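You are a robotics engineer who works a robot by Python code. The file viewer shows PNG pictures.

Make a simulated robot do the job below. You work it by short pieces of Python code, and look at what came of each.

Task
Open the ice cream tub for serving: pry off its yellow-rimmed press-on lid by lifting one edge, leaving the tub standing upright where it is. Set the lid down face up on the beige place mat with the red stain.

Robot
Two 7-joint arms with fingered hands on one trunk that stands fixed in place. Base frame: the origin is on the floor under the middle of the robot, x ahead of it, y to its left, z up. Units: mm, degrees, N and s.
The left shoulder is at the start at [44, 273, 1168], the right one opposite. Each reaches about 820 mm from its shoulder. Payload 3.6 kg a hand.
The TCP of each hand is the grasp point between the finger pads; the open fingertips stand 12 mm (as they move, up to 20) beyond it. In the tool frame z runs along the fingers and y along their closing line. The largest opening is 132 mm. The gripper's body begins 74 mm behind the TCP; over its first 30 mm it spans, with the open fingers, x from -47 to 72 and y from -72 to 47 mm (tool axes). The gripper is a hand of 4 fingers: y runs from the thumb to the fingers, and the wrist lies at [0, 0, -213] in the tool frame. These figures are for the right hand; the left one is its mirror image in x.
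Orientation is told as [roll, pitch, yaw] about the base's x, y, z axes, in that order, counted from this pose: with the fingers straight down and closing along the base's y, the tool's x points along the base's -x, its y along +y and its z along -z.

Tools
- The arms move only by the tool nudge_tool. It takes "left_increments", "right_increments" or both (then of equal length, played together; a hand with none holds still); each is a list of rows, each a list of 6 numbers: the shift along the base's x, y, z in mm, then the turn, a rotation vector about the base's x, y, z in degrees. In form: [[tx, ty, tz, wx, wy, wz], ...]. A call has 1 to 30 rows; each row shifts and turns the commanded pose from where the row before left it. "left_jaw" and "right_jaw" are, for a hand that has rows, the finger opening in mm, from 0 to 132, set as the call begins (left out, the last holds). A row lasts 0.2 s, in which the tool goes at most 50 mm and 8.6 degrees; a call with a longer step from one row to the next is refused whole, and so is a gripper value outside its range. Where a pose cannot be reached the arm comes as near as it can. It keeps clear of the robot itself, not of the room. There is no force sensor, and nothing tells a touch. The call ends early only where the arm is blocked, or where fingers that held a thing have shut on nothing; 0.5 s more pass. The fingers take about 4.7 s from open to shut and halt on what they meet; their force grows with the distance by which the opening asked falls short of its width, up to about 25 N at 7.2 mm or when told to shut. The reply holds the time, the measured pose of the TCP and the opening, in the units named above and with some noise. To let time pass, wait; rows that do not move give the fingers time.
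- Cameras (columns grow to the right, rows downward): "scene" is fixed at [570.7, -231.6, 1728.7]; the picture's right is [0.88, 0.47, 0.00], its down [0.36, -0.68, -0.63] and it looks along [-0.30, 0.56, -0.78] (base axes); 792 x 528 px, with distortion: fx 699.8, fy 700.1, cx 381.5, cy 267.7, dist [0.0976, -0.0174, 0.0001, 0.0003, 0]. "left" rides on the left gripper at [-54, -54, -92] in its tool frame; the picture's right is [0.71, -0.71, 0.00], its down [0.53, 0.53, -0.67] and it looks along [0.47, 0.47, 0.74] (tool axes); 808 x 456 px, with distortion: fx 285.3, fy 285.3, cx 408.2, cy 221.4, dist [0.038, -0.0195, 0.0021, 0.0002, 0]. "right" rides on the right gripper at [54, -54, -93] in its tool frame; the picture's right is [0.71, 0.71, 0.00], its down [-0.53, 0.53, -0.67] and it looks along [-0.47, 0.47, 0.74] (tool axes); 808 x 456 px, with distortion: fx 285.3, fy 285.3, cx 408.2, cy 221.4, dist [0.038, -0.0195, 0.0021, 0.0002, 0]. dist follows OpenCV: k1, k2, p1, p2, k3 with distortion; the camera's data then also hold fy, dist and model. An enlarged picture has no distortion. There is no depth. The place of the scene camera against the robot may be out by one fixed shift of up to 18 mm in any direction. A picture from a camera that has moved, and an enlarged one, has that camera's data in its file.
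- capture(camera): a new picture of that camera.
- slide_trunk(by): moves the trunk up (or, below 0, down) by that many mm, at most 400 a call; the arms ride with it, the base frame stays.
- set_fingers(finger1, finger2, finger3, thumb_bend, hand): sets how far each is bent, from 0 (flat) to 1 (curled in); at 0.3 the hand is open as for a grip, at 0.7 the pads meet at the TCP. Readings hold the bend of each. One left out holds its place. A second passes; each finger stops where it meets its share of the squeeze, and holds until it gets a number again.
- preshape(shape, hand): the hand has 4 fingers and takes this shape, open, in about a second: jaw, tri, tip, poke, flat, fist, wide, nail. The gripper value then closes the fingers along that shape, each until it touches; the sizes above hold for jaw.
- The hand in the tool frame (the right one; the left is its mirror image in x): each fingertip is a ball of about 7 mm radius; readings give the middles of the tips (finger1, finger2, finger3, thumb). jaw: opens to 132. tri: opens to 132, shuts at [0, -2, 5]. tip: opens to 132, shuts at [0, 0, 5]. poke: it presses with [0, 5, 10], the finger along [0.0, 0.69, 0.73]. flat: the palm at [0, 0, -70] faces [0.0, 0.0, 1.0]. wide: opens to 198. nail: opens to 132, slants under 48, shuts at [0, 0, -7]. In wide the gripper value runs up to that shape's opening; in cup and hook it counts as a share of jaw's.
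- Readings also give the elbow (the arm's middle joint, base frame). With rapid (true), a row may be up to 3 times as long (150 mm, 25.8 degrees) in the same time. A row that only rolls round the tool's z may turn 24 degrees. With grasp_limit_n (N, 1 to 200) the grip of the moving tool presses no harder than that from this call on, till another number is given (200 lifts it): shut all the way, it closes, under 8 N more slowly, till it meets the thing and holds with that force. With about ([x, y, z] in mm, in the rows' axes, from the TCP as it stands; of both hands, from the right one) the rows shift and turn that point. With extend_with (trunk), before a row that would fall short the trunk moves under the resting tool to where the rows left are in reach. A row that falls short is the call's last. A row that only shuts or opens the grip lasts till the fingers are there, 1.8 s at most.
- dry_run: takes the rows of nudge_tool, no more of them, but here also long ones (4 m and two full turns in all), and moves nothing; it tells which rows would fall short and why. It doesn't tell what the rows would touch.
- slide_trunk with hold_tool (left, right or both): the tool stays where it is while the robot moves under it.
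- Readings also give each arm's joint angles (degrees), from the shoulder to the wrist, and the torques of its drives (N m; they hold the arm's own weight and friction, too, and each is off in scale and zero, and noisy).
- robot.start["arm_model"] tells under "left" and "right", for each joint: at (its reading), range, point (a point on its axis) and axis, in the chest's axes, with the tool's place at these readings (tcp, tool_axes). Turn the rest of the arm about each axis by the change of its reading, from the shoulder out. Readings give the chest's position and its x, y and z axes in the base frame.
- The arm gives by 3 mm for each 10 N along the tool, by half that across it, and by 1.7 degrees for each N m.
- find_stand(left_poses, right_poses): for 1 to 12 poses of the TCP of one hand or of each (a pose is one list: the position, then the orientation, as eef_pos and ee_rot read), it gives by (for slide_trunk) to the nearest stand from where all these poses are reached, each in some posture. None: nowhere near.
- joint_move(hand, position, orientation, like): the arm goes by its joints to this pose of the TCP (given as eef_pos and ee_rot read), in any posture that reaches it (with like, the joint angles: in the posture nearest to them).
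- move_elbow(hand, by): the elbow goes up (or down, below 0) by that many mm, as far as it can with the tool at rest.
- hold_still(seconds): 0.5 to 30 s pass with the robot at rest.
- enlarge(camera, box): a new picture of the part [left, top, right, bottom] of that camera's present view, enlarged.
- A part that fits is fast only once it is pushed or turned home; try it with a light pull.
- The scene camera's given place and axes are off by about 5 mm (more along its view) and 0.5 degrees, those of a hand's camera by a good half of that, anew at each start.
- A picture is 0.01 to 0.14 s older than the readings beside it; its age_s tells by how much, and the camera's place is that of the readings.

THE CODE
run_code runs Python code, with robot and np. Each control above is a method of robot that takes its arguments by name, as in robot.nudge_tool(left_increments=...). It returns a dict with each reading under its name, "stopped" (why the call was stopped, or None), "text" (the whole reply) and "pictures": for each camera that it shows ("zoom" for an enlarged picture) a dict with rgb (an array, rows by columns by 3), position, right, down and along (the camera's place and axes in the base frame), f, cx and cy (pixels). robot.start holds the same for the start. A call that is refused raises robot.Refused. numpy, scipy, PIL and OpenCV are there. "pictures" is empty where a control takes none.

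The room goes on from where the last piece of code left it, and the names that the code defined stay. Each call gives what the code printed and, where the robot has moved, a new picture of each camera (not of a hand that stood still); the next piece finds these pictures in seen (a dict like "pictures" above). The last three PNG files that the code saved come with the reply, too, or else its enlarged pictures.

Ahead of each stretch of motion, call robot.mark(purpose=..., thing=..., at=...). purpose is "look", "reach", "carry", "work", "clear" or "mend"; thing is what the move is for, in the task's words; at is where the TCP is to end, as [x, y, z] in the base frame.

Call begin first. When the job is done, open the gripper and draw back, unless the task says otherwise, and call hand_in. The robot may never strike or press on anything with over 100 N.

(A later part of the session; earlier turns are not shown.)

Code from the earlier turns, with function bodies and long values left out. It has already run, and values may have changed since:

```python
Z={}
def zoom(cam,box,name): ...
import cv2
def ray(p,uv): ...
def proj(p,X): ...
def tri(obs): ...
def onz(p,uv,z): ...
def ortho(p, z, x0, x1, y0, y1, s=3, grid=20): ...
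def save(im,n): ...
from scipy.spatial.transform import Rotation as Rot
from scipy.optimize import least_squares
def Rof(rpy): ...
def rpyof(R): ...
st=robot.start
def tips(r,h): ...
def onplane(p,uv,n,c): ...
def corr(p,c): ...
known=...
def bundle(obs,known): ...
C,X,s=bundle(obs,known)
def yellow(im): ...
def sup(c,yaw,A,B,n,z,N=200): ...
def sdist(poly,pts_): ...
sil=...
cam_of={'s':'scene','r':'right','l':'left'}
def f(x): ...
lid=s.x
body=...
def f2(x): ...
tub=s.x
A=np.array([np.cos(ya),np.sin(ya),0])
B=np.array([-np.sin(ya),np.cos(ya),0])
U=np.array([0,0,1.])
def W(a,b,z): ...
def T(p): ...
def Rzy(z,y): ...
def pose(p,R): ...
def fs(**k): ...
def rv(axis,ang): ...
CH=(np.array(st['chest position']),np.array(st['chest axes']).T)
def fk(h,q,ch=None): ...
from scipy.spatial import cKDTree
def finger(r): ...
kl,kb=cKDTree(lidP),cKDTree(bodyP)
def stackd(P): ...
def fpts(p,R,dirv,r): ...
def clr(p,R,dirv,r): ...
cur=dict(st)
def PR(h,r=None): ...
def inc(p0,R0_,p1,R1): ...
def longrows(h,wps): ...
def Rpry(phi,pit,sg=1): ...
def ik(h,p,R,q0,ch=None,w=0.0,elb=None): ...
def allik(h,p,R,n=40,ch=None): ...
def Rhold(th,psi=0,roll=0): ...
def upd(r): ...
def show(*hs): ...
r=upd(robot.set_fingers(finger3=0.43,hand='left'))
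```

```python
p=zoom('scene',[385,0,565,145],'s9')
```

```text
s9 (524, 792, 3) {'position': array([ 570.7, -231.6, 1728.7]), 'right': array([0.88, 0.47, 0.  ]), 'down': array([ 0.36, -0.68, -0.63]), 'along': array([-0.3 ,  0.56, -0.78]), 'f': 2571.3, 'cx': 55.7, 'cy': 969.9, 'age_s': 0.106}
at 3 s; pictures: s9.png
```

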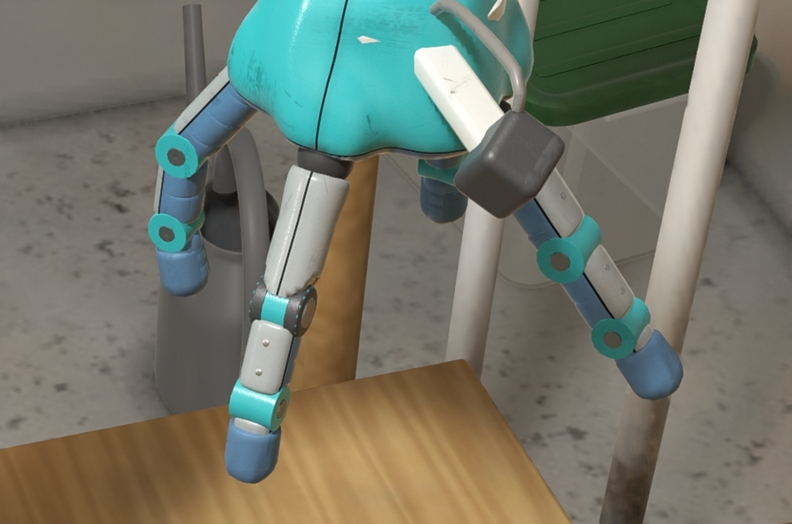

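```python
pc=corr(Z['s9'],C['scene'])
for uv,yy in [((176,157),401),((167,234),402),((183,272),411),((560,261),401),((613,340),402),((655,372),411)]:
    print(onplane(pc,uv,[0,1,0],yy)-cur['left_eef_pos'])
FG={54:[[37,-76],[58,-40],[59,-11],[54,6]],73:[[37,-76],[59,-40],[69,-13],[73,5]],96:[[37,-76],[66,-46],[85,-24],[96,-9]]}
def finger(r):
    ks=sorted(FG);arr=np.array([FG[k] for k in ks],float).reshape(3,-1)
    P=np.array([np.interp(r,ks,arr[:,i]) for i in range(8)]).reshape(4,2)
    Q=np.vstack([np.linspace(P[i],P[i+1],12) for i in range(3)])
    return Q,np.concatenate([np.full(12,9.),np.full(12,8.),np.linspace(7.5,7,12)])
for th in [45,50]:
  for at,zt in [(-52,964),(-50,962),(-47,960),(-44,960)]:
    R=Rhold(th,8);p=W(at,0,zt);o=[]
    for d in ([0,1,0],[0,-1,0]):
        for r in np.arange(73,50,-.25):
            c=clr(p,R,d,r)
            if c[1]<=0:break
        o.append((float(r),T(fpts(p,R,d,r)[0][-1]).round().tolist(),float(c[0].round(1))))
    print(th,at,zt,o,'low',clr(p,R,[1,0,0],54).round(1),'up',clr(p,R,[-1,0,0],96)[0].round())
from scipy.interpolate import CubicSpline
from scipy.spatial.transform import RotationSpline
def path(h,wps,n=None,vs=28,ws=6.5,ease=True,start=None):
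    p,R=start or PR(h);P=np.array([p]+[w[0] for w in wps]);Rs=Rot.from_matrix([R]+[w[1] for w in wps])
    d=np.maximum(np.linalg.norm(np.diff(P,axis=0),axis=1)/vs,np.degrees((Rs[1:]*Rs[:-1].inv()).magnitude())/ws)
    s=np.concatenate([[0],np.cumsum(np.maximum(d,1e-3))])
    n=n or max(2,int(np.ceil(s[-1]*1.3)))
    t=np.arange(n+1)/n
    if ease:
        v=np.minimum(1,np.minimum(np.arange(n)+.7,n-np.arange(n)-.3)/max(1,n*.25));t=np.concatenate([[0],np.cumsum(v)])/v.sum()
    ps=CubicSpline(s,P,bc_type='natural')(t*s[-1]);rs=RotationSpline(s,Rs)(t*s[-1]).as_matrix()
    return [inc(ps[i],rs[i],ps[i+1],rs[i+1]) for i in range(n)],ps,rs
RH=Rhold(45,8);PH=W(-52,0,964)
RP=Rpry(54,-12);TH=np.array([-.5,-73,4.7]);PP=W(8,-61,984)-RP@TH
rl,pl,Rl=path('left',[(W(-45,10,1110),Rhold(62,20)),(PH+W(-24,3,36)-W(0,0,0),RH)],n=20)
rr,pr,Rr=path('right',[(PP-np.array([0,55,10]),RP)],n=20)
for p,R in zip(pl[10:],Rl[10:]): print(T(p).round(),[clr(p,R,d,r).min().round() for d,r in [([0,1,0],73),([0,-1,0],73),([1,0,0],54),([-1,0,0],96)]])
for p,R in zip(pr[10:],Rr[10:]): print(T(p).round(),[clr(p,R,d,73).min().round() for d in [[0,1,0],[0,-1,0],[1,0,0],[-1,0,0]]])
print(np.abs(np.array(rl)).max(0),np.abs(np.array(rr)).max(0))
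print(robot.dry_run(left_increments=rl+[inc(pl[-1],RH,PH,RH),[0]*6,[0]*6,[0]*6],right_increments=rr+[[0]*6,[0,55,0,0,0,0],[1,1,10,0,0,0],[4,4,35,0,0,0]])['text'])
```

```text
[-58.95  -9.8   40.9 ]
[-61.58  -8.8   12.12]
[-59.77   0.2   -7.07]
[64.05 -9.8  44.56]
[83.45 -8.8  23.13]
[95.51  0.2   9.84]
45 -52 964 [(60.0, [-40.0, 59.0, 960.0], 1.7), (56.25, [-56.0, -56.0, 960.0], 4.1)] low [35.8  4.1  6.6] up 30.0
45 -50 962 [(60.0, [-38.0, 59.0, 958.0], 0.6), (56.5, [-54.0, -57.0, 958.0], 3.8)] low [34.4  2.3  4.6] up 28.0
45 -47 960 [(60.0, [-35.0, 59.0, 956.0], -1.0), (57.0, [-51.0, -57.0, 956.0], 1.8)] low [32.  -0.5  2.6] up 26.0
45 -44 960 [(60.25, [-32.0, 59.0, 956.0], -2.5), (57.5, [-48.0, -58.0, 956.0], -0.4)] low [29.1 -3.5  2.6] up 26.0
50 -52 964 [(59.75, [-40.0, 59.0, 960.0], -0.3), (56.0, [-56.0, -56.0, 959.0], 2.3)] low [32.9  7.4  9.7] up 24.0
50 -50 962 [(59.75, [-38.0, 59.0, 958.0], -1.4), (56.5, [-54.0, -56.0, 958.0], 1.9)] low [31.3  5.6  7.7] up 22.0
50 -47 960 [(60.0, [-35.0, 59.0, 956.0], -3.1), (57.0, [-51.0, -57.0, 956.0], -0.1)] low [28.7  2.8  5.7] up 20.0
50 -44 960 [(60.0, [-32.0, 59.0, 956.0], -4.6), (57.5, [-48.0, -57.0, 956.0], -2.3)] low [25.7 -0.2  5.7] up 20.0
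[ -23.   17. 1170.] [np.float64(156.0), np.float64(160.0), np.float64(139.0), np.float64(199.0)]
[ -29.   15. 1155.] [np.float64(142.0), np.float64(145.0), np.float64(123.0), np.float64(189.0)]
[ -35.   13. 1139.] [np.float64(127.0), np.float64(128.0), np.float64(104.0), np.float64(177.0)]
[ -42.   11. 1120.] [np.float64(108.0), np.float64(108.0), np.float64(82.0), np.float64(162.0)]
[ -49.    9. 1098.] [np.float64(88.0), np.float64(85.0), np.float64(58.0), np.float64(145.0)]
[ -56.    7. 1073.] [np.float64(64.0), np.float64(62.0), np.float64(32.0), np.float64(126.0)]
[ -63.    6. 1049.] [np.float64(41.0), np.float64(39.0), np.float64(12.0), np.float64(106.0)]
[ -68.    5. 1028.] [np.float64(24.0), np.float64(23.0), np.float64(13.0), np.float64(90.0)]
[ -72.    4. 1013.] [np.float64(14.0), np.float64(16.0), np.float64(22.0), np.float64(77.0)]
[ -75.    3. 1004.] [np.float64(13.0), np.float64(16.0), np.float64(24.0), np.float64(69.0)]
[ -76.    3. 1000.] [np.float64(13.0), np.float64(16.0), np.float64(25.0), np.float64(66.0)]
[ 204. -145. 1089.] [np.float64(174.0), np.float64(148.0), np.float64(184.0), np.float64(186.0)]
[ 186. -141. 1083.] [np.float64(167.0), np.float64(126.0), np.float64(171.0), np.float64(165.0)]
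[ 167. -137. 1077.] [np.float64(161.0), np.float64(108.0), np.float64(159.0), np.float64(145.0)]
[ 149. -132. 1072.] [np.float64(155.0), np.float64(94.0), np.float64(148.0), np.float64(126.0)]
[ 131. -128. 1066.] [np.float64(149.0), np.float64(83.0), np.float64(138.0), np.float64(106.0)]
[ 112. -124. 1060.] [np.float64(143.0), np.float64(74.0), np.float64(130.0), np.float64(88.0)]
[  95. -120. 1055.] [np.float64(137.0), np.float64(63.0), np.float64(123.0), np.float64(71.0)]
[  81. -116. 1050.] [np.float64(132.0), np.float64(51.0), np.float64(118.0), np.float64(58.0)]
[  71. -114. 1047.] [np.float64(129.0), np.float64(44.0), np.float64(114.0), np.float64(50.0)]
[  65. -113. 1045.] [np.float64(126.0), np.float64(40.0), np.float64(112.0), np.float64(45.0)]
[  63. -112. 1044.] [np.float64(125.0), np.float64(39.0), np.float64(111.0), np.float64(43.0)]
[ 6.25  3.83 24.72  3.38  2.14  7.76] [ 9.99 16.05  5.76  6.61  0.52  0.42]
every row is in reach
left fingertips at the last pose, as now bent (base frame): [[298.0, 386.0, 1038.0], [322.0, 476.0, 960.0], [240.0, 462.0, 921.0], [205.0, 388.0, 960.0]]
right fingertips at the last pose, as now bent (base frame): [[196.0, 329.0, 1091.0], [269.0, 326.0, 1161.0], [338.0, 352.0, 1091.0], [265.0, 356.0, 1019.0]]
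at 3 s; pictures: scene
```

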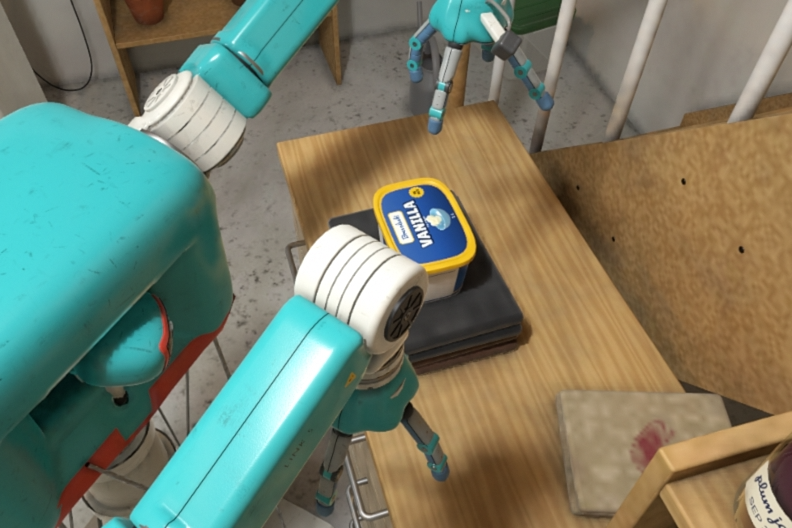

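```python
rl,pl,Rl=path('left',[(W(-52,10,1110),Rhold(62,20)),(PH+W(-24,3,36)-W(0,0,0),RH)],n=21)
rr,pr,Rr=path('right',[(PP-np.array([0,55,10]),RP)],n=21)
print(np.linalg.norm(np.array(rl)[:,3:],axis=1).max())
d=robot.dry_run(left_increments=rl,right_increments=rr)['text'];print(d)
if d.startswith('every'):
    robot.mark(purpose='reach',thing='ice cream tub',at=PH.tolist())
    r=upd(robot.nudge_tool(left_increments=rl,right_increments=rr));show('left','right')
    print(T(pl[-1]),T(pr[-1]),rpyof(RH),rpyof(RP))
```

```text
7.7418770598157005
every row is in reach
left fingertips at the last pose, as now bent (base frame): [[284.0, 405.0, 1074.0], [307.0, 495.0, 996.0], [226.0, 481.0, 956.0], [190.0, 407.0, 996.0]]
right fingertips at the last pose, as now bent (base frame): [[191.0, 269.0, 1046.0], [265.0, 265.0, 1117.0], [334.0, 291.0, 1046.0], [260.0, 295.0, 975.0]]
left T [-76.62   1.81 999.5 ] pos [245.2, 453.8, 999.5] [-0.1, -45.0, -52.8] w 106.1 fingers [0.05, 0.3, 0.43, 0.27]
  tips [[-95.6, 0.2, -8.9], [0.7, 72.1, 4.7], [50.5, 0.3, 5.1], [-0.4, -72.9, 4.1]]
  tipsT [[-15.9, -6.4, 1073.4], [-63.8, 72.8, 995.6], [-108.4, 6.5, 960.2], [-83.6, -70.8, 997.0]]
  q [96.7, 146.6, -112.1, 127.8, -42.4, 57.4, -163.3] tau [-0.42, -1.67, 5.45, -0.17, 0.36, -0.02, 0.08] elb [-126.9, 533.2, 1212.1]
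right T [  61.22 -112.28 1044.6 ] pos [262.4, 275.7, 1044.6] [101.9, 0.0, 9.0] w 132.0 jaw [0.3, 0.3, 0.3, 0.3]
  tips [[72.1, 0.3, 4.5], [-0.5, 71.7, 5.6], [-72.2, 0.0, 4.9], [-0.5, -73.2, 4.7]]
  tipsT [[15.2, -168.0, 1045.8], [69.0, -117.4, 1115.9], [99.9, -51.1, 1045.6], [45.6, -100.3, 973.9]]
  q [47.2, -3.6, -60.4, 93.2, 101.0, -15.6, -56.8] tau [7.96, -3.66, 4.27, 6.85, 0.03, 0.53, -0.08] elb [250.9, -207.3, 921.7]
t 7.8 chest [7.5, 0.2, 1138.4]
[ -76.    3. 1000.] [  62.5  -112.01 1044.43] [  0.   -45.   -52.87] [102.     0.     9.13]
at 8 s; pictures: scene, right, left
```

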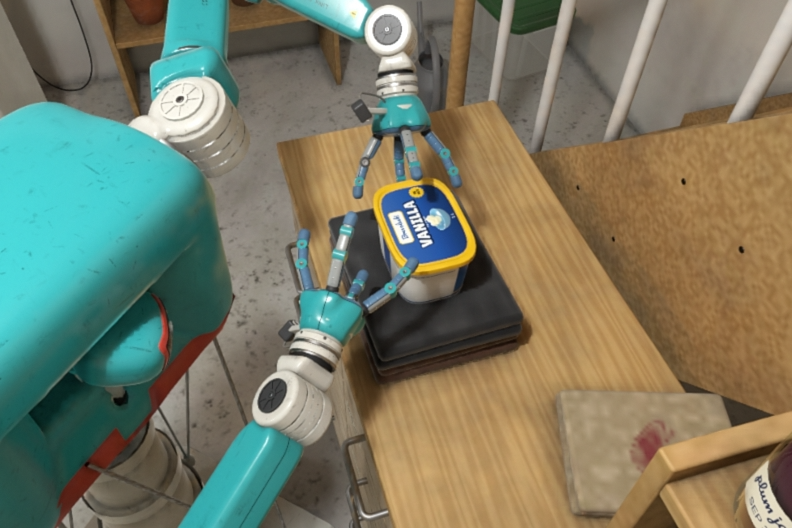

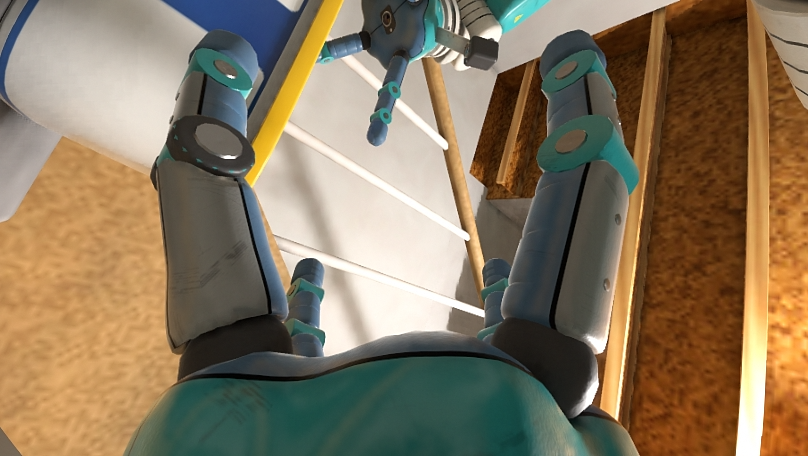

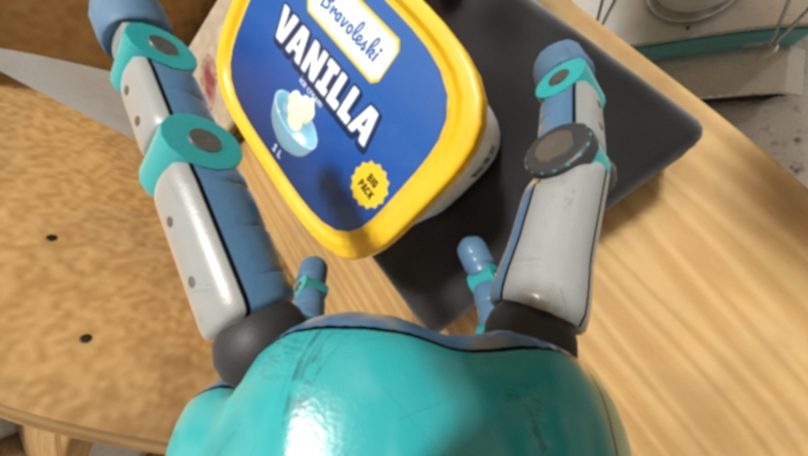

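```python
S1=dict(seen);cur1=dict(cur)
def overlay(p,cam,name,sc=1):
    pc=corr(p,C[cam]);im=p['rgb'].copy()
    if sc!=1: im=cv2.resize(im,None,fx=sc,fy=sc,interpolation=cv2.INTER_CUBIC)
    for P,col in [(sup(lid[:2],*lid[2:7]),(255,0,0)),(sup(lid[:2],*lid[2:6],lid[7]),(255,0,0)),(sup(lid[:2],lid[2],tub[0],tub[1],lid[5],lid[7]),(0,255,0)),(sup(lid[:2],lid[2],tub[0]*tub[2],tub[1]*tub[2],lid[5],tub[3]),(0,255,0))]:
        D=P-pc['position'];ok=(D@pc['along'])/np.linalg.norm(D,axis=1)>.45
        uv=(proj(pc,P)+.5)*sc-.5
        for i in range(len(P)):
            if ok[i] and ok[i-1]: cv2.line(im,tuple(uv[i].round().astype(int).tolist()),tuple(uv[i-1].round().astype(int).tolist()),col,1)
    for h in ['left','right']:
        for t in tips(cur,h):
            D=t-pc['position'];zc=D@pc['along']
            if zc/np.linalg.norm(D)>.45:
                uv=(proj(pc,t)[0]+.5)*sc;cv2.circle(im,tuple(uv.round().astype(int).tolist()),int(7*p['f']*sc/zc),(255,0,255),1)
    save(im,name)
def zoom(cam,box,name):
    p=robot.enlarge(camera=cam,box=box)['pictures']['zoom'];Z[name]=p;save(p['rgb'],name);return p
overlay(zoom('right',[0,0,420,220],'r7'),'right','r7')
overlay(zoom('left',[200,0,560,290],'l7'),'left','l7')
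overlay(zoom('scene',[330,150,500,320],'s10'),'scene','s10')
```

```text
at 8 s; pictures: r7.png, l7.png, s10.png
```

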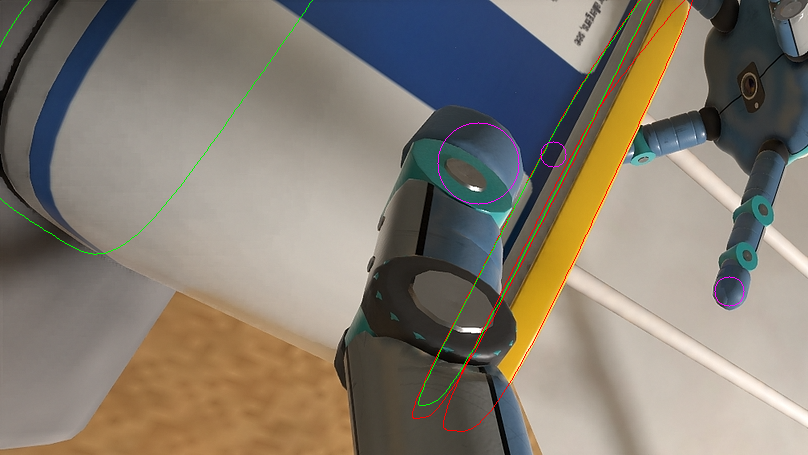

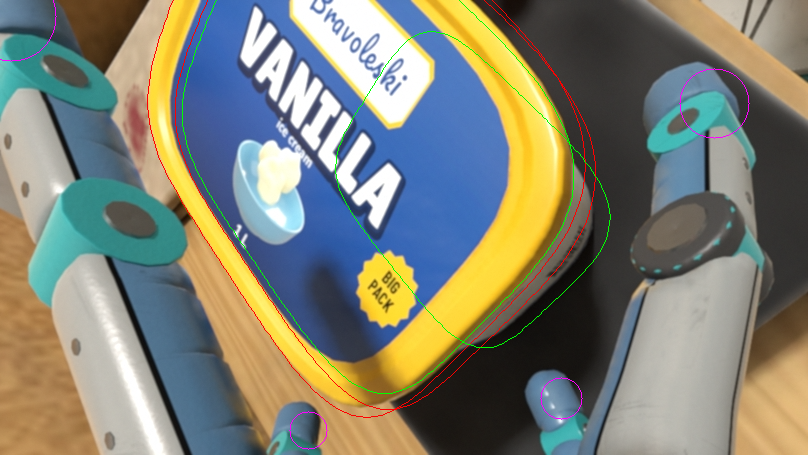

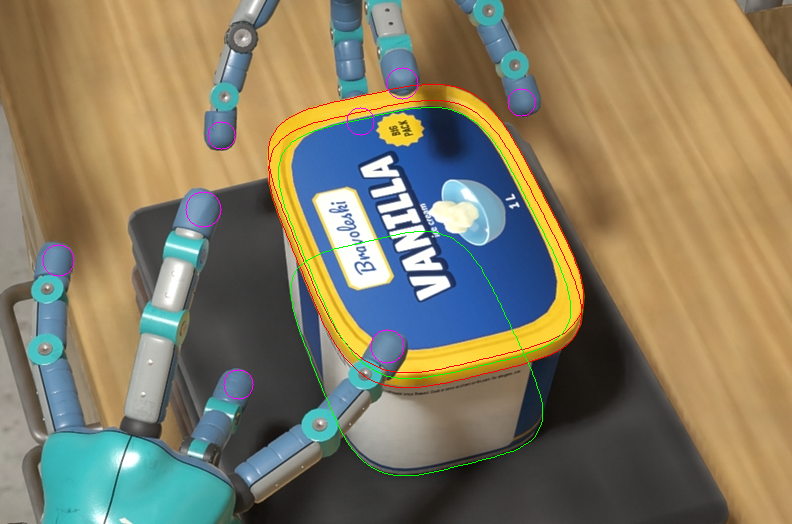

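```python
zoom('right',[255,0,355,76],'r8')
zoom('right',[225,70,325,190],'r9')
zoom('right',[0,0,170,220],'r10')
```

```text
at 8 s; pictures: r8.png, r9.png, r10.png
```

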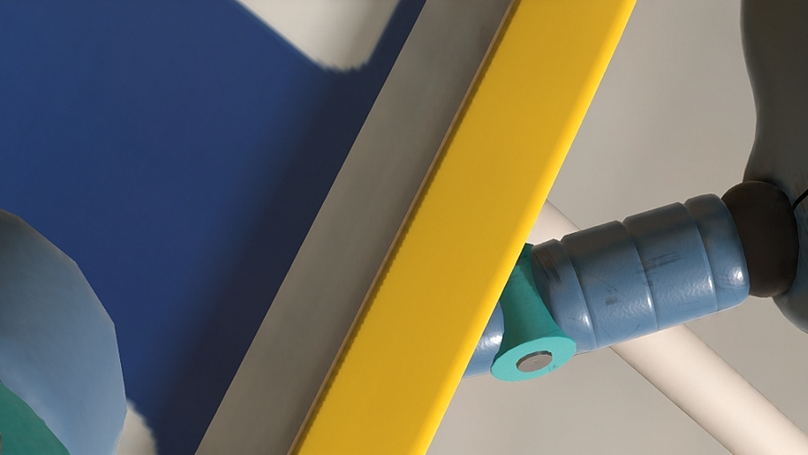

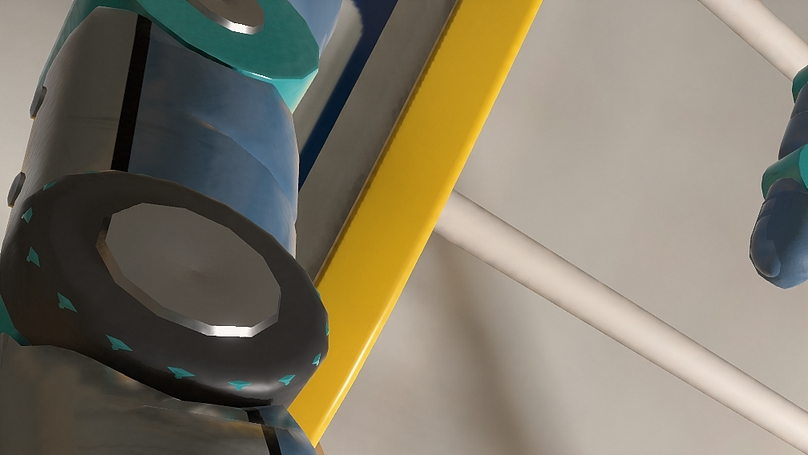

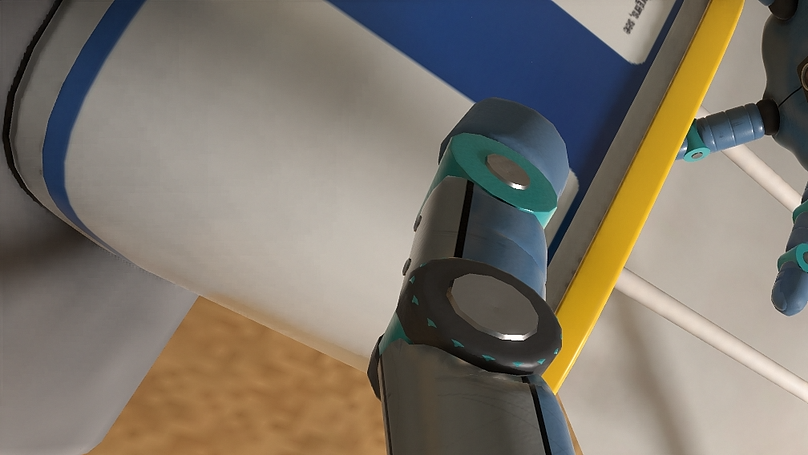

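```python
sil2=dict(sil)
sil2['r8']=[(635,0),(590,110),(545,200),(505,285),(465,372),(427,452),(519,0),(470,100),(420,197),(370,296),(320,397),(292,453)]
sil2['r9']=[(541,0),(495,105),(440,218),(385,325),(345,395),(320,438),(460,0),(410,103),(360,200),(320,280)]
sil2['l7']=[(168,0),(152,45),(146,90),(152,130),(175,185),(215,255),(260,325),(300,378),(330,403),(360,408),(395,400),(440,367),(490,320),(535,265),(560,220),(573,170),(568,120),(545,72),(510,32),(482,0)]
sil2['s10']=[(269,137),(280,115),(320,100),(380,87),(430,84),(470,90),(500,120),(540,190),(570,250),(583,295),(581,325),(565,348),(520,368),(470,381),(425,388),(340,335),(305,265),(280,205),(268,160)]
body2=dict(body)
body2['l7']=[(580,172),(590,205),(592,228),(580,258),(545,295),(510,322),(480,340)]
body2['r10']=[(360,368),(280,333),(200,296),(120,256),(60,218)]
body2['s10']=[(560,352),(552,395),(542,432),(532,446),(500,458),(450,471),(410,475),(380,469),(357,445),(335,400),(300,315),(290,270),(284,225)]
lab={'badge':{'s2':(345,83),'r2':(516,326),'l2':(362,381),'l7':(386,289),'s10':(400,130)},'1L':{'s2':(481,170),'r2':(298,382),'l2':(277,233),'l7':(240,237)},'Vtl':{'s2':(367,290),'r2':(269,277),'l2':(450,90),'l7':(254,7)},
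'panel':{'r2':(510,164),'r8':(340,69)},'stripebot':{'r2':(262,66)}}
lab.pop('stripebot')
tl=tips(cur1,'left');tr_=tips(cur1,'right')
kn=[('l7',tl[1],(299,422),4),('l7',tl[2],(551,392),4),('l7',tl[3],(692,100),8),('r7',tl[0],(731,293),2),('r7',tr_[3],(467,155),8),('s10',tl[0],(402,80),2),('s10',tl[1],(523,101),2),('s10',tl[3],(220,135),2),('s10',tr_[0],(55,258),2),('s10',tr_[1],(201,207),2),('s10',tr_[2],(389,346),2),('s10',tr_[3],(236,383),2),('r3',tips(st,'right')[1],(611,260),5),('r3',tips(st,'right')[2],(140,260),5)]
cams=['scene','right','left'];sig=np.array([10,10,10,.4,.4,.4]+[2,2,2,.3,.3,.3]*2)
def F(x):
    Cc=dict(zip(cams,x[:18].reshape(3,6)));L=x[18:26];Tb=x[26:30];Pp=dict(zip(lab,x[30:42].reshape(-1,3)));E=x[42:].reshape(4,6)
    def pic(k):
        c=Cc[cam_of[k[0]]].copy()
        if k[0]!='s': c+=E[(k[0]=='l')*2+(int(k[1:])>=7)]
        return corr(Z[k],c)
    r=[x[:18]/sig,(E/np.array([.4,.4,.4,.1,.1,.1])).ravel()]
    P=np.vstack([sup(L[:2],L[2],L[3]-.4,L[4]-.4,L[5],L[6]),sup(L[:2],*L[2:6],L[7])])
    for k,v in sil2.items(): pp=pic(k);D=P-pp['position'];ok=(D@pp['along'])>5;r.append(sdist(proj(pp,P[ok]),v)/2.5)
    P=np.vstack([sup(L[:2],L[2],Tb[0],Tb[1],L[5],L[7]),sup(L[:2],L[2],Tb[0]*Tb[2],Tb[1]*Tb[2],L[5],Tb[3])])
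    for k,v in body2.items(): pp=pic(k);D=P-pp['position'];ok=(D@pp['along'])>5;r.append(sdist(proj(pp,P[ok]),v)/2.5)
    for n,o in lab.items():
        for k,uv in o.items(): r.append((proj(pic(k),Pp[n])[0]-uv)/2.)
    for k,Pk,uv,s in kn: r.append((proj(pic(k),Pk)[0]-uv)/s)
    for c,p,Pk,uv,s in known: r.append((proj(corr(p,Cc[c]),Pk)[0]-uv)/s)
    return np.concatenate(r)
x0=np.concatenate([C['scene'],C['right'],C['left'],lid,tub,X['badge'],X['1L'],X['Vtopleft'],W(-20,-53,978),np.zeros(24)])
s=least_squares(F,x0,loss='soft_l1',max_nfev=30);x=s.x
print(s.cost,len(s.fun));print(x[:18].reshape(3,6));print(x[18:26],x[26:30]);print(T(x[30:42].reshape(-1,3)));print('centre shift',T([x[18],x[19],0]))
C=dict(zip(cams,x[:18].reshape(3,6)));lid=x[18:26].copy();tub=x[26:30].copy()
overlay(Z['r7'],'right','r7');overlay(Z['l7'],'left','l7')
for k,(a,b) in {'m1':((102,104),(540,176)),'m2':((582,109),(440,334)),'m3':((155,470),(328,125)),'stain':((368,268),(390,246))}.items():
    print(k,tri([(corr(Z['s3'],C['scene']),a),(corr(Z['r3'],C['right']),b)]))
print(T(tri([(corr(S1['left'],C['left']),(700,128)),(corr(Z['s1'],C['scene']),(156,153))])[0]))
```

```text
150.93850788351483 288
[[ 3.47 -8.85 19.14 -0.18 -0.34  0.11]
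 [10.58  4.53 -0.9   0.72 -1.27  0.28]
 [ 3.3   3.6  -3.66  0.18 -0.19 -0.09]]
[ 299.63  396.13  -45.23   87.94   59.38    3.83 1000.43  998.29] [ 81.2   54.98   0.9  911.24]
[[-57.22   9.91 999.78]
 [  1.24  43.89 999.78]
 [ 45.66 -15.4  999.74]
 [-23.02 -51.21 982.47]]
centre shift [ 2.65 -0.66  0.  ]
m1 (array([553.19, 328.41, 845.5 ]), [1.8, 1.8])
m2 (array([741.4 , 420.9 , 851.39]), [2.6, 2.6])
m3 (array([625.63, 181.44, 846.41]), [0.7, 0.7])
stain (array([676.67, 295.04, 860.63]), [3.7, 3.7])
[-127.83 -106.78  904.86]
at 8 s; pictures: r7.png, l7.png
```

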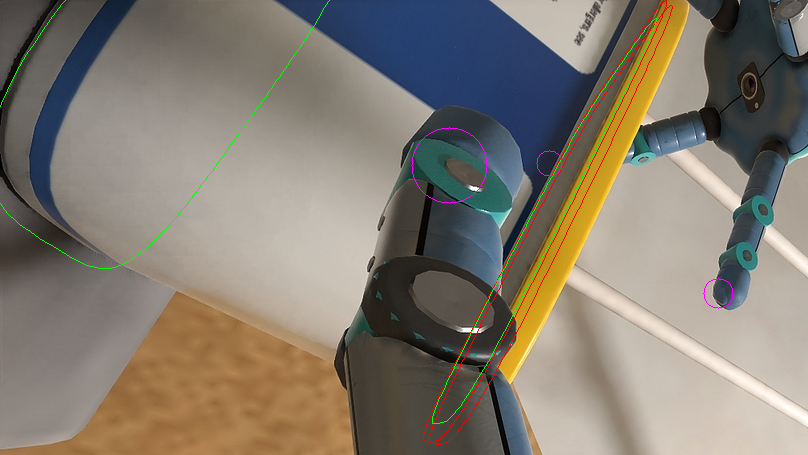

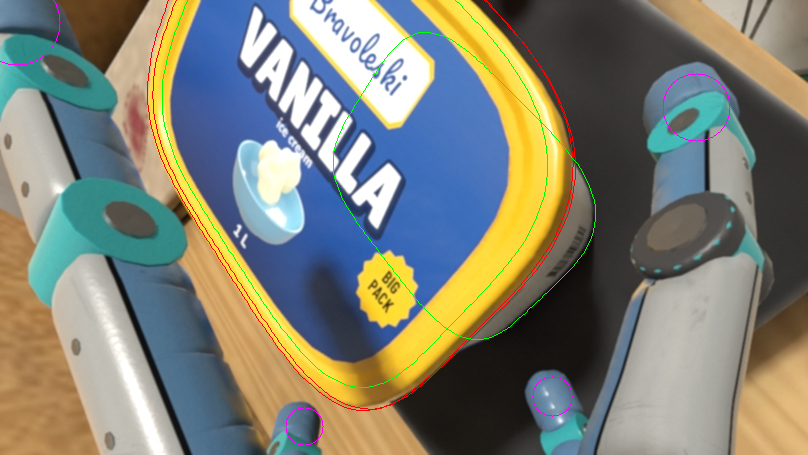

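```python
bot={'r8':sil2['r8'][6:],'r9':sil2['r9'][6:]};sil2['r8']=sil2['r8'][:6];sil2['r9']=sil2['r9'][:6]
def F2(x):
    L=x[18:26];c=x[6:12]+x[42:].reshape(4,6)[1];r=[F(x)]
    P=sup(L[:2],*L[2:6],L[7])
    for k,v in bot.items(): pp=corr(Z[k],c);D=P-pp['position'];ok=(D@pp['along'])>5;r.append(sdist(proj(pp,P[ok]),v)/2.5)
    return np.concatenate(r)
s=least_squares(F2,x0,loss='soft_l1',max_nfev=40);x=s.x
print(s.cost,len(s.fun));print(x[:18].reshape(3,6));print(x[18:26],x[26:30]);print(T(x[30:42].reshape(-1,3)));print('centre shift',T([x[18],x[19],0]))
C=dict(zip(cams,x[:18].reshape(3,6)));lid=x[18:26].copy();tub=x[26:30].copy()
overlay(Z['r7'],'right','r7');overlay(Z['l7'],'left','l7')
for k,(a,b) in {'m1':((102,104),(540,176)),'m2':((582,109),(440,334)),'m3':((155,470),(328,125)),'stain':((368,268),(390,246))}.items():
    print(k,tri([(corr(Z['s3'],C['scene']),a),(corr(Z['r3'],C['right']),b)]))
print(T(tri([(corr(S1['left'],C['left']),(700,128)),(corr(Z['s1'],C['scene']),(156,153))])[0]))
```

```text
70.92600324200805 288
[[ 3.   -5.61 20.16  0.04 -0.3   0.06]
 [ 2.6   2.12  0.25  0.01 -0.44 -0.13]
 [ 3.64  3.86 -3.36  0.12 -0.29 -0.2 ]]
[ 299.12  397.43  -44.95   85.51   58.76    4.03 1002.01  993.34] [ 80.4  54.8   0.9 910.5]
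[[ -57.9    10.03 1000.26]
 [   0.64   44.29 1000.12]
 [  45.2   -14.85  999.66]
 [ -18.07  -54.03  984.62]]
centre shift [ 1.37 -0.1   0.  ]
m1 (array([552.73, 325.87, 852.17]), [1.4, 1.4])
m2 (array([738.73, 419.23, 858.72]), [0.4, 0.4])
m3 (array([624.56, 179.69, 854.16]), [0.1, 0.1])
stain (array([675.1 , 293.43, 867.3 ]), [2.5, 2.5])
[-127.8  -106.19  905.94]
at 8 s; pictures: r7.png, l7.png
```

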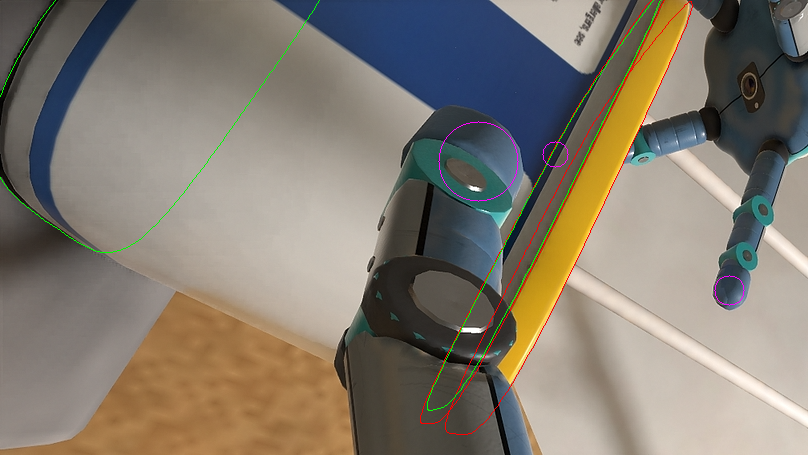

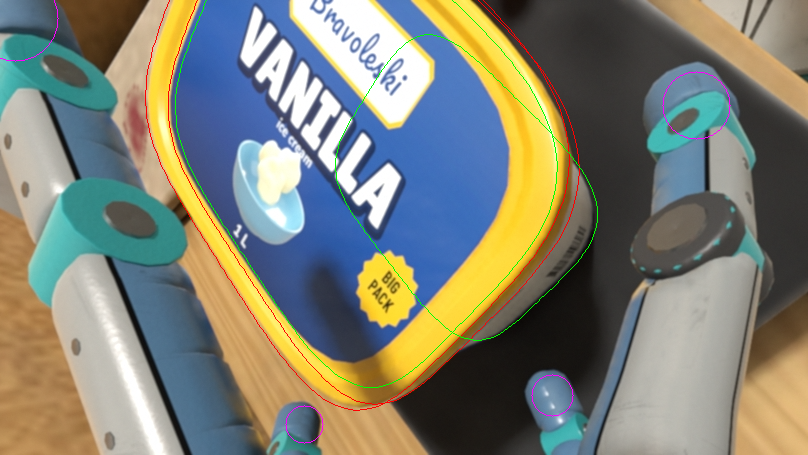

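```python
c0=np.array([lid[0],lid[1],0]);ya=np.radians(lid[2])
A=np.array([np.cos(ya),np.sin(ya),0]);B=np.array([-np.sin(ya),np.cos(ya),0])
def rebuild():
    global kl,kb
    lidP=np.vstack([sup(lid[:2],*lid[2:6],z,400) for z in np.linspace(lid[7],lid[6],6)]+[sup(lid[:2],lid[2],lid[3]*k,lid[4]*k,lid[5],lid[6],200) for k in np.linspace(.05,.95,19)])
    bodyP=np.vstack([sup(lid[:2],lid[2],tub[0]*k,tub[1]*k,lid[5],z,400) for k,z in zip(np.linspace(tub[2],1,60),np.linspace(910,993,60))])
    kl,kb=cKDTree(lidP),cKDTree(bodyP)
rebuild()
for psi in [2,4,6,8]:
    RH=Rhold(45,psi);PH=W(-52,0.22*psi,961)
    rl,pl,Rl=path('left',[(W(-65,1,974),Rhold(45,psi+2)),(PH,RH)],n=6)
    d=robot.dry_run(left_increments=rl)['text'];print(psi,d[:150])
    if d.startswith('every'):break
for p,R in zip(pl,Rl): print(T(p).round(),[float(clr(p,R,d_,r).min().round(1)) for d_,r in [([0,1,0],73),([0,-1,0],73),([1,0,0],54),([-1,0,0],96)]])
if d.startswith('every'):
    robot.mark(purpose='reach',thing='ice cream tub',at=PH.tolist())
    r=upd(robot.nudge_tool(left_increments=rl));show('left')
```

```text
2 every row is in reach
left fingertips at the last pose, as now bent (base frame): [[306.0, 390.0, 1036.0], [320.0, 482.0, 958.0], [242.0, 458.0, 922.0
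[ -78.    2. 1000.] [12.2, 17.9, 27.6, 64.7]
[-76.   2. 995.] [12.1, 16.8, 26.4, 60.5]
[-72.   1. 986.] [12.1, 15.2, 23.6, 51.7]
[-68.   1. 978.] [10.8, 12.8, 19.9, 43.4]
[-62.   1. 971.] [9.0, 10.0, 13.2, 35.9]
[-55.   1. 964.] [5.4, 6.0, 6.6, 29.3]
[-52.   0. 961.] [3.4, 3.8, 3.6, 26.2]
left T [-52.04  -0.84 959.7 ] pos [261.7, 433.6, 959.7] [-0.2, -45.1, -46.9] w 106.1 fingers [0.05, 0.3, 0.43, 0.27]
  tips [[-95.6, 0.2, -8.9], [0.7, 72.1, 4.7], [50.5, 0.3, 5.1], [-0.4, -72.9, 4.1]]
  tipsT [[9.1, -2.7, 1033.7], [-46.6, 71.1, 955.7], [-84.0, 0.5, 920.3], [-51.5, -73.8, 957.3]]
  q [94.7, 142.8, -119.5, 132.6, -47.1, 42.0, -159.0] tau [-0.66, -0.88, 4.77, 0.44, 0.31, -0.18, 0.0] elb [-110.1, 540.2, 1216.5]
t 9.4 chest [7.5, 0.2, 1138.4]
at 9 s; pictures: scene, left
```

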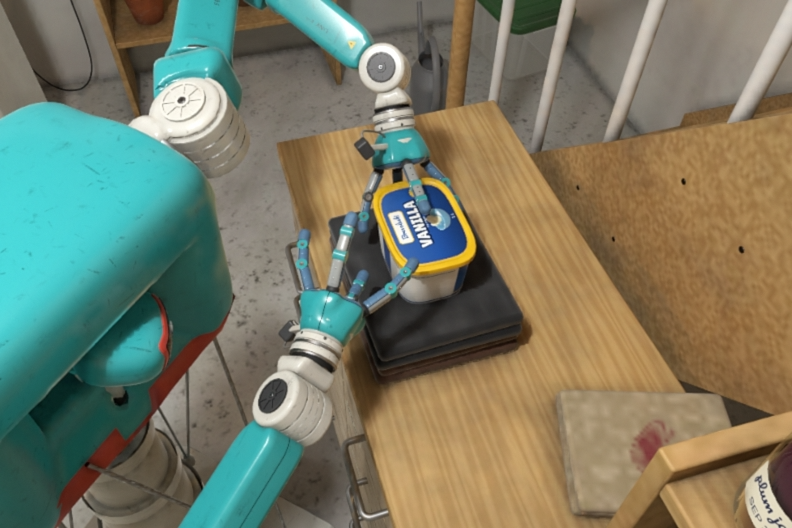

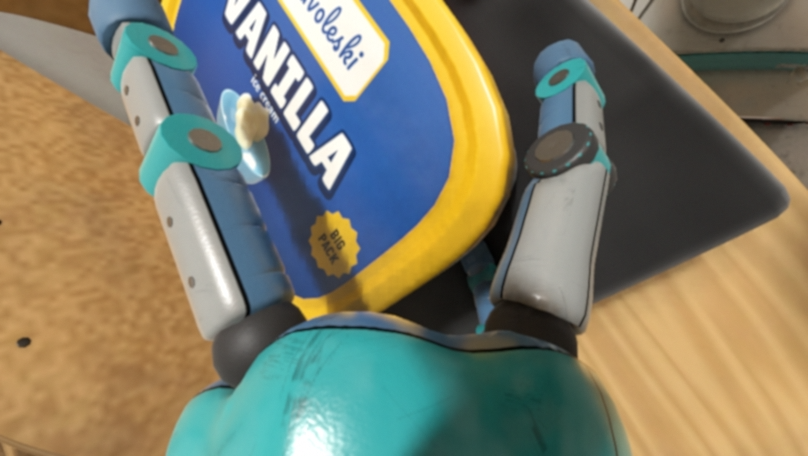

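```python
tauL0=np.array(cur['left_joint torques'])
r=upd(robot.set_fingers(finger2=0.7,thumb_bend=0.7,hand='left'));show('left');print(r['text'][:300])
overlay(zoom('scene',[330,130,500,300],'s11'),'scene','s11')
```

```text
left T [-52.11  -0.77 961.1 ] pos [261.7, 433.7, 961.1] [-1.0, -45.2, -46.8] w 93.5 fingers [0.05, 0.37, 0.43, 0.32]
  tips [[-95.6, 0.2, -8.9], [0.2, 60.5, 9.7], [50.5, 0.3, 5.1], [-0.4, -44.8, 12.7]]
  tipsT [[8.9, -2.4, 1035.2], [-42.7, 59.3, 953.4], [-84.1, 0.5, 921.7], [-44.8, -46.0, 953.0]]
  q [94.9, 142.7, -119.6, 132.3, -46.6, 42.7, -159.3] tau [0.47, -1.08, 5.22, -1.02, 0.08, -0.88, -0.15] elb [-110.1, 540.0, 1215.5]
t 10.7 chest [6.2, 0.2, 1136.6]
time_s: 10.7
left_eef_pos: [261.7, 433.7, 961.1]
left_ee_rot: [-1.0, -45.2, -46.8]
left_width: 93.5
left_shape: fingers
left_bend: [0.05, 0.37, 0.43, 0.32]
left_fingertips: [[-95.6, 0.2, -8.9], [0.2, 60.5, 9.7], [50.5, 0.3, 5.1], [-0.4, -44.8, 12.7]]
left_joint angles: [94.9, 142.7, -119.6, 132.3, -
at 11 s; pictures: scene, left, s11.png
```

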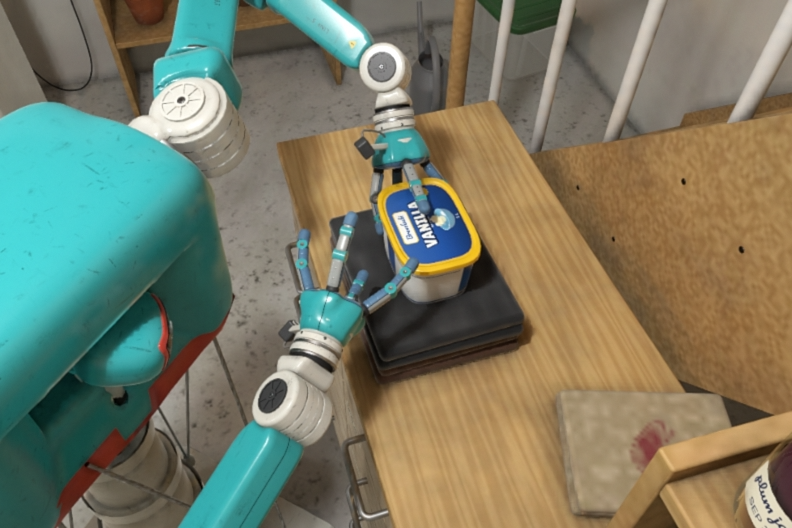

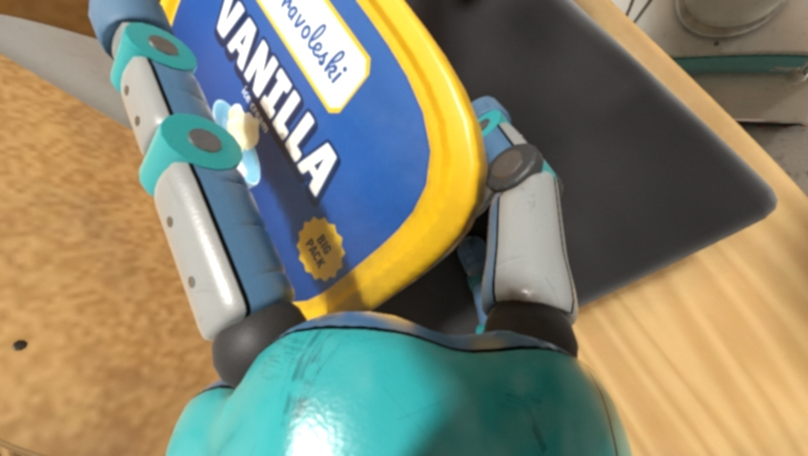

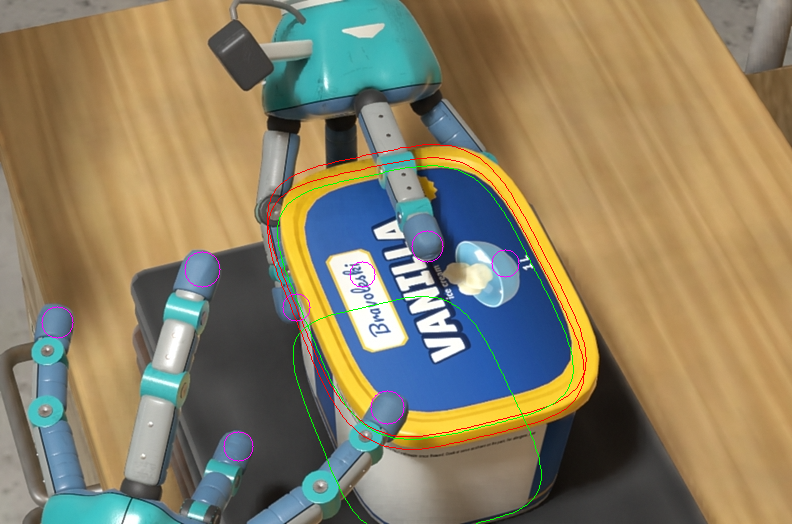

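```python
lid0=lid.copy();c00=c0.copy();A0=A.copy();B0=B.copy()
R_l0=np.stack([A0,B0,U],1);p_l0=c00+1000.1*U
def planeview(pc,p_,R_,s=4,ha=95,hb=70):
    aa=(np.arange(2*ha*s)+.5)/s-ha;bb=hb-(np.arange(2*hb*s)+.5)/s
    Aa,Bb=np.meshgrid(aa,bb);P=p_+Aa.reshape(-1,1)*R_[:,0]+Bb.reshape(-1,1)*R_[:,1]
    uv=proj(pc,P).astype('f4');D=P-pc['position'];bad=(D@pc['along'])/np.linalg.norm(D,axis=1)<.45;uv[bad]=-10
    return cv2.remap(pc['rgb'],uv[:,0].reshape(Aa.shape),uv[:,1].reshape(Aa.shape),cv2.INTER_CUBIC)
REF=planeview(corr(Z['s2'],C['scene']),p_l0,R_l0)
def ab(px,s=4): return np.stack([(px[:,0]+.5)/s-95,70-(px[:,1]+.5)/s],1)
g=lambda im: cv2.GaussianBlur(cv2.cvtColor(im,cv2.COLOR_RGB2GRAY),(0,0),1.2)
m=np.zeros(REF.shape[:2],'u1');m[(70-44)*4:(70+42)*4,(95-66)*4:(95+52)*4]=1
RP_=cv2.goodFeaturesToTrack(g(REF),70,.05,14,mask=m)[:,0].round().astype(int)
def track(pics,p_,R_,it=3,win=56,prior=None):
    for k in range(it):
        O=[]
        for pc in pics:
            V=g(planeview(pc,p_,R_));G=g(REF);w=win if k==0 else 16;Vp=cv2.copyMakeBorder(V,100,100,100,100,0);o=[]
            for u,v in RP_:
                res=cv2.matchTemplate(Vp[v+100-22-w:v+100+23+w,u+100-22-w:u+100+23+w],G[v-22:v+23,u-22:u+23],cv2.TM_CCOEFF_NORMED)
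                _,mx,_,loc=cv2.minMaxLoc(res)
                if mx>.85: o.append([u,v,u+loc[0]-w,v+loc[1]-w])
            if len(o)>=3:
                o=np.array(o,float);O.append((pc,ab(o[:,:2]),proj(pc,p_+ab(o[:,2:])@R_[:,:2].T),np.linalg.norm(pc['position']-p_)/pc['f']))
        def f(x):
            R2=Rot.from_rotvec(x[3:],degrees=True).as_matrix()@R_
            return np.concatenate([((proj(pc,p_+x[:3]+m_@R2[:,:2].T)-uv)*sc/.3).ravel() for pc,m_,uv,sc in O]+[x*.02])
        s=least_squares(f,np.zeros(6),loss='cauchy' if k else 'soft_l1')
        p_=p_+s.x[:3];R_=Rot.from_rotvec(s.x[3:],degrees=True).as_matrix()@R_
    print('matches',[len(o[1]) for o in O],'med',np.median(np.abs(s.fun))*.3,'lid shift (a,b,z)',R_l0.T@(p_-p_l0),'rot (a,b,z)',Rot.from_matrix(R_l0.T@R_).as_rotvec(degrees=True))
    return p_,R_
S2=dict(seen)
pL,RL=track([corr(Z['s11'],C['scene']),corr(S2['left'],C['left'])],p_l0+5*B0,R_l0)
track([corr(Z['s10'],C['scene']),corr(S1['left'],C['left'])],p_l0,R_l0)
def overlay(p,cam,name,sc=1,lp=None,tp=None):
    pc=corr(p,C[cam]);im=p['rgb'].copy();lp=lp or (pL,RL);tp=tp or TUBP
    mv=lambda P,pr:(P-p_l0)@R_l0@pr[1].T+pr[0]
    L=lid0
    for P,col in [(mv(sup(L[:2],*L[2:7]),lp),(255,0,0)),(mv(sup(L[:2],*L[2:6],L[7]),lp),(255,0,0)),(mv(sup(L[:2],L[2],tub[0],tub[1],L[5],L[7]),tp),(0,255,0)),(mv(sup(L[:2],L[2],tub[0]*tub[2],tub[1]*tub[2],L[5],tub[3]),tp),(0,255,0))]:
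        D=P-pc['position'];ok=(D@pc['along'])/np.linalg.norm(D,axis=1)>.45
        uv=proj(pc,P)
        for i in range(len(P)):
            if ok[i] and ok[i-1]: cv2.line(im,tuple(uv[i].round().astype(int).tolist()),tuple(uv[i-1].round().astype(int).tolist()),col,1)
    for h in ['left','right']:
        for t in tips(cur,h):
            D=t-pc['position'];zc=D@pc['along']
            if zc/np.linalg.norm(D)>.45:
                uv=proj(pc,t)[0];cv2.circle(im,tuple(uv.round().astype(int).tolist()),int(7*p['f']/zc),(255,0,255),1)
    save(im,name)
TUBP=(pL,RL)
rz=robot.enlarge(camera='right',box=[0,0,420,220]);print(rz['text'][:600])
Z['r11']=rz['pictures']['zoom'];overlay(Z['r11'],'right','r11');overlay(Z['s11'],'scene','s11');overlay(zoom('left',[400,60,600,260],'l11'),'left','l11')
```

```text
matches [56, 52] med 0.17726502585648818 lid shift (a,b,z) [2.14 6.   0.15] rot (a,b,z) [-0.02  0.17  0.18]
matches [70, 64] med 0.15182304277639913 lid shift (a,b,z) [0.57 1.01 0.34] rot (a,b,z) [-0.24  0.22  0.29]
1.78 times; it has an f, cx and cy of its own
at 11 s; pictures: r11.png, s11.png, l11.png
```

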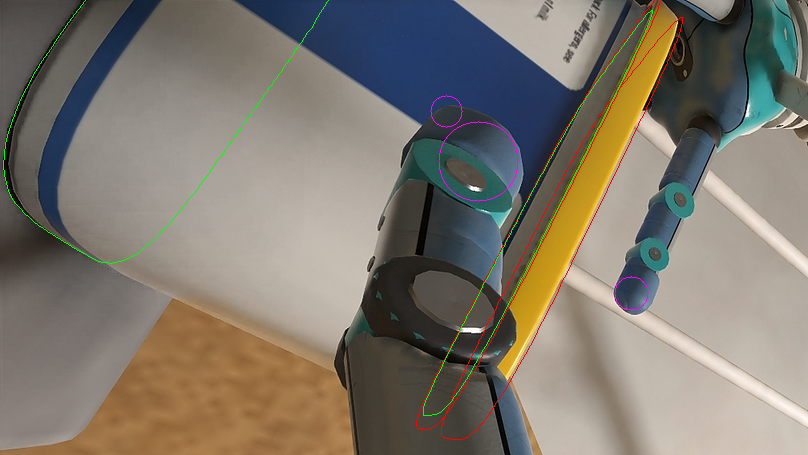

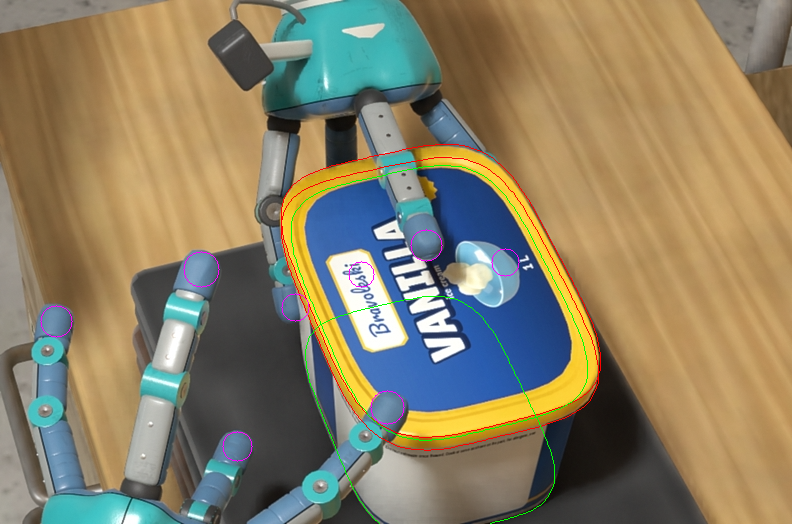

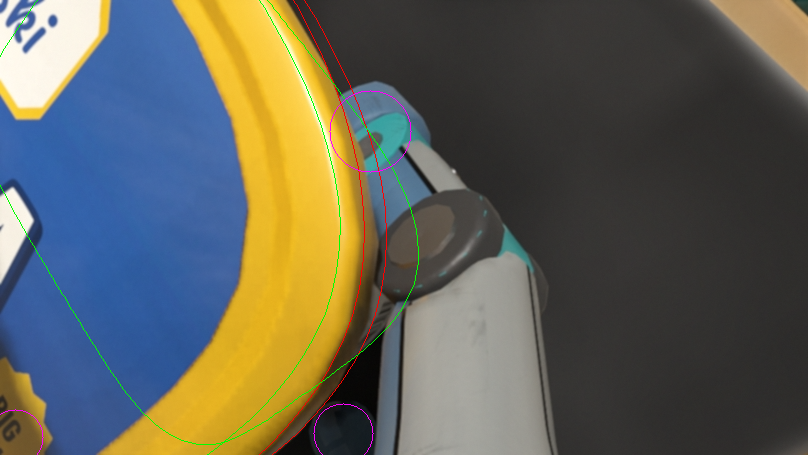

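```python
TUBP=(p_l0+1.6*A0+5*B0,R_l0)
TH=np.array([-.5,-73.2,4.7])
for a0 in [4,8,12,16,20]:
    PP=W(a0,-56.3,980)-RP@TH
    rr,pr,Rr=path('right',[(PP,RP)],n=6)
    d=robot.dry_run(right_increments=rr+[[0.5,0.5,8,0,0,0]]*6)['text'];print(a0,d[:150])
    if d.startswith('every'):break
if d.startswith('every'):
    robot.mark(purpose='reach',thing='yellow-rimmed lid',at=PP.tolist())
    r=upd(robot.nudge_tool(right_increments=rr));show('left','right')
    overlay(zoom('right',[130,0,400,170],'r12'),'right','r12',lp=TUBP)
```

```text
4 right hand would fall short: row 5 (row 5: the arm would meet the robot's body; short by 12.0 mm and 0.0 degrees; another posture of the arm reaches t
8 right hand would fall short: row 6 (row 6: the arm would meet the robot's body; short by 6.0 mm and 0.0 degrees; another posture of the arm reaches th
12 right hand would fall short: row 6 (row 6: the arm would meet the robot's body; short by 5.0 mm and 0.0 degrees; another posture of the arm reaches th
16 every row is in reach
right fingertips at the last pose, as now bent (base frame): [[205.0, 322.0, 1100.0], [279.0, 319.0, 1171.0], [347.0, 345.0, 110
left T [-51.55  -0.2  960.9 ] pos [262.5, 433.7, 960.9] [-1.0, -45.4, -46.4] w 92.6 fingers [0.05, 0.35, 0.43, 0.32]
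  tips [[-95.6, 0.2, -8.9], [-0.1, 63.3, 8.0], [50.5, 0.3, 5.1], [-0.2, -42.1, 12.6]]
  tipsT [[9.2, -1.4, 1035.2], [-43.4, 62.8, 954.6], [-83.4, 0.8, 921.4], [-44.0, -42.7, 952.7]]
  q [95.0, 142.7, -119.7, 132.3, -46.6, 42.5, -159.2] tau [-0.36, -1.01, 5.06, 0.13, 0.02, -0.36, -0.15] elb [-110.5, 544.0, 1217.1]
right T [  33.88  -68.8  1051.2 ] pos [274.5, 324.8, 1051.2] [101.9, 0.0, 9.0] w 132.0 jaw [0.3, 0.3, 0.3, 0.3]
  tips [[72.1, 0.3, 4.5], [-0.5, 71.7, 5.6], [-72.2, 0.0, 4.9], [-0.5, -73.2, 4.7]]
  tipsT [[-12.1, -124.5, 1052.4], [41.7, -73.9, 1122.5], [72.5, -7.6, 1052.2], [18.3, -56.8, 980.5]]
  q [59.9, -8.1, -65.4, 80.2, 148.0, -9.6, -95.7] tau [8.39, -2.13, 4.71, 5.83, 0.13, 0.26, -0.09] elb [277.7, -167.6, 972.7]
t 14.2 chest [6.5, 0.3, 1136.6]
at 14 s; pictures: scene, right, r12.png
```

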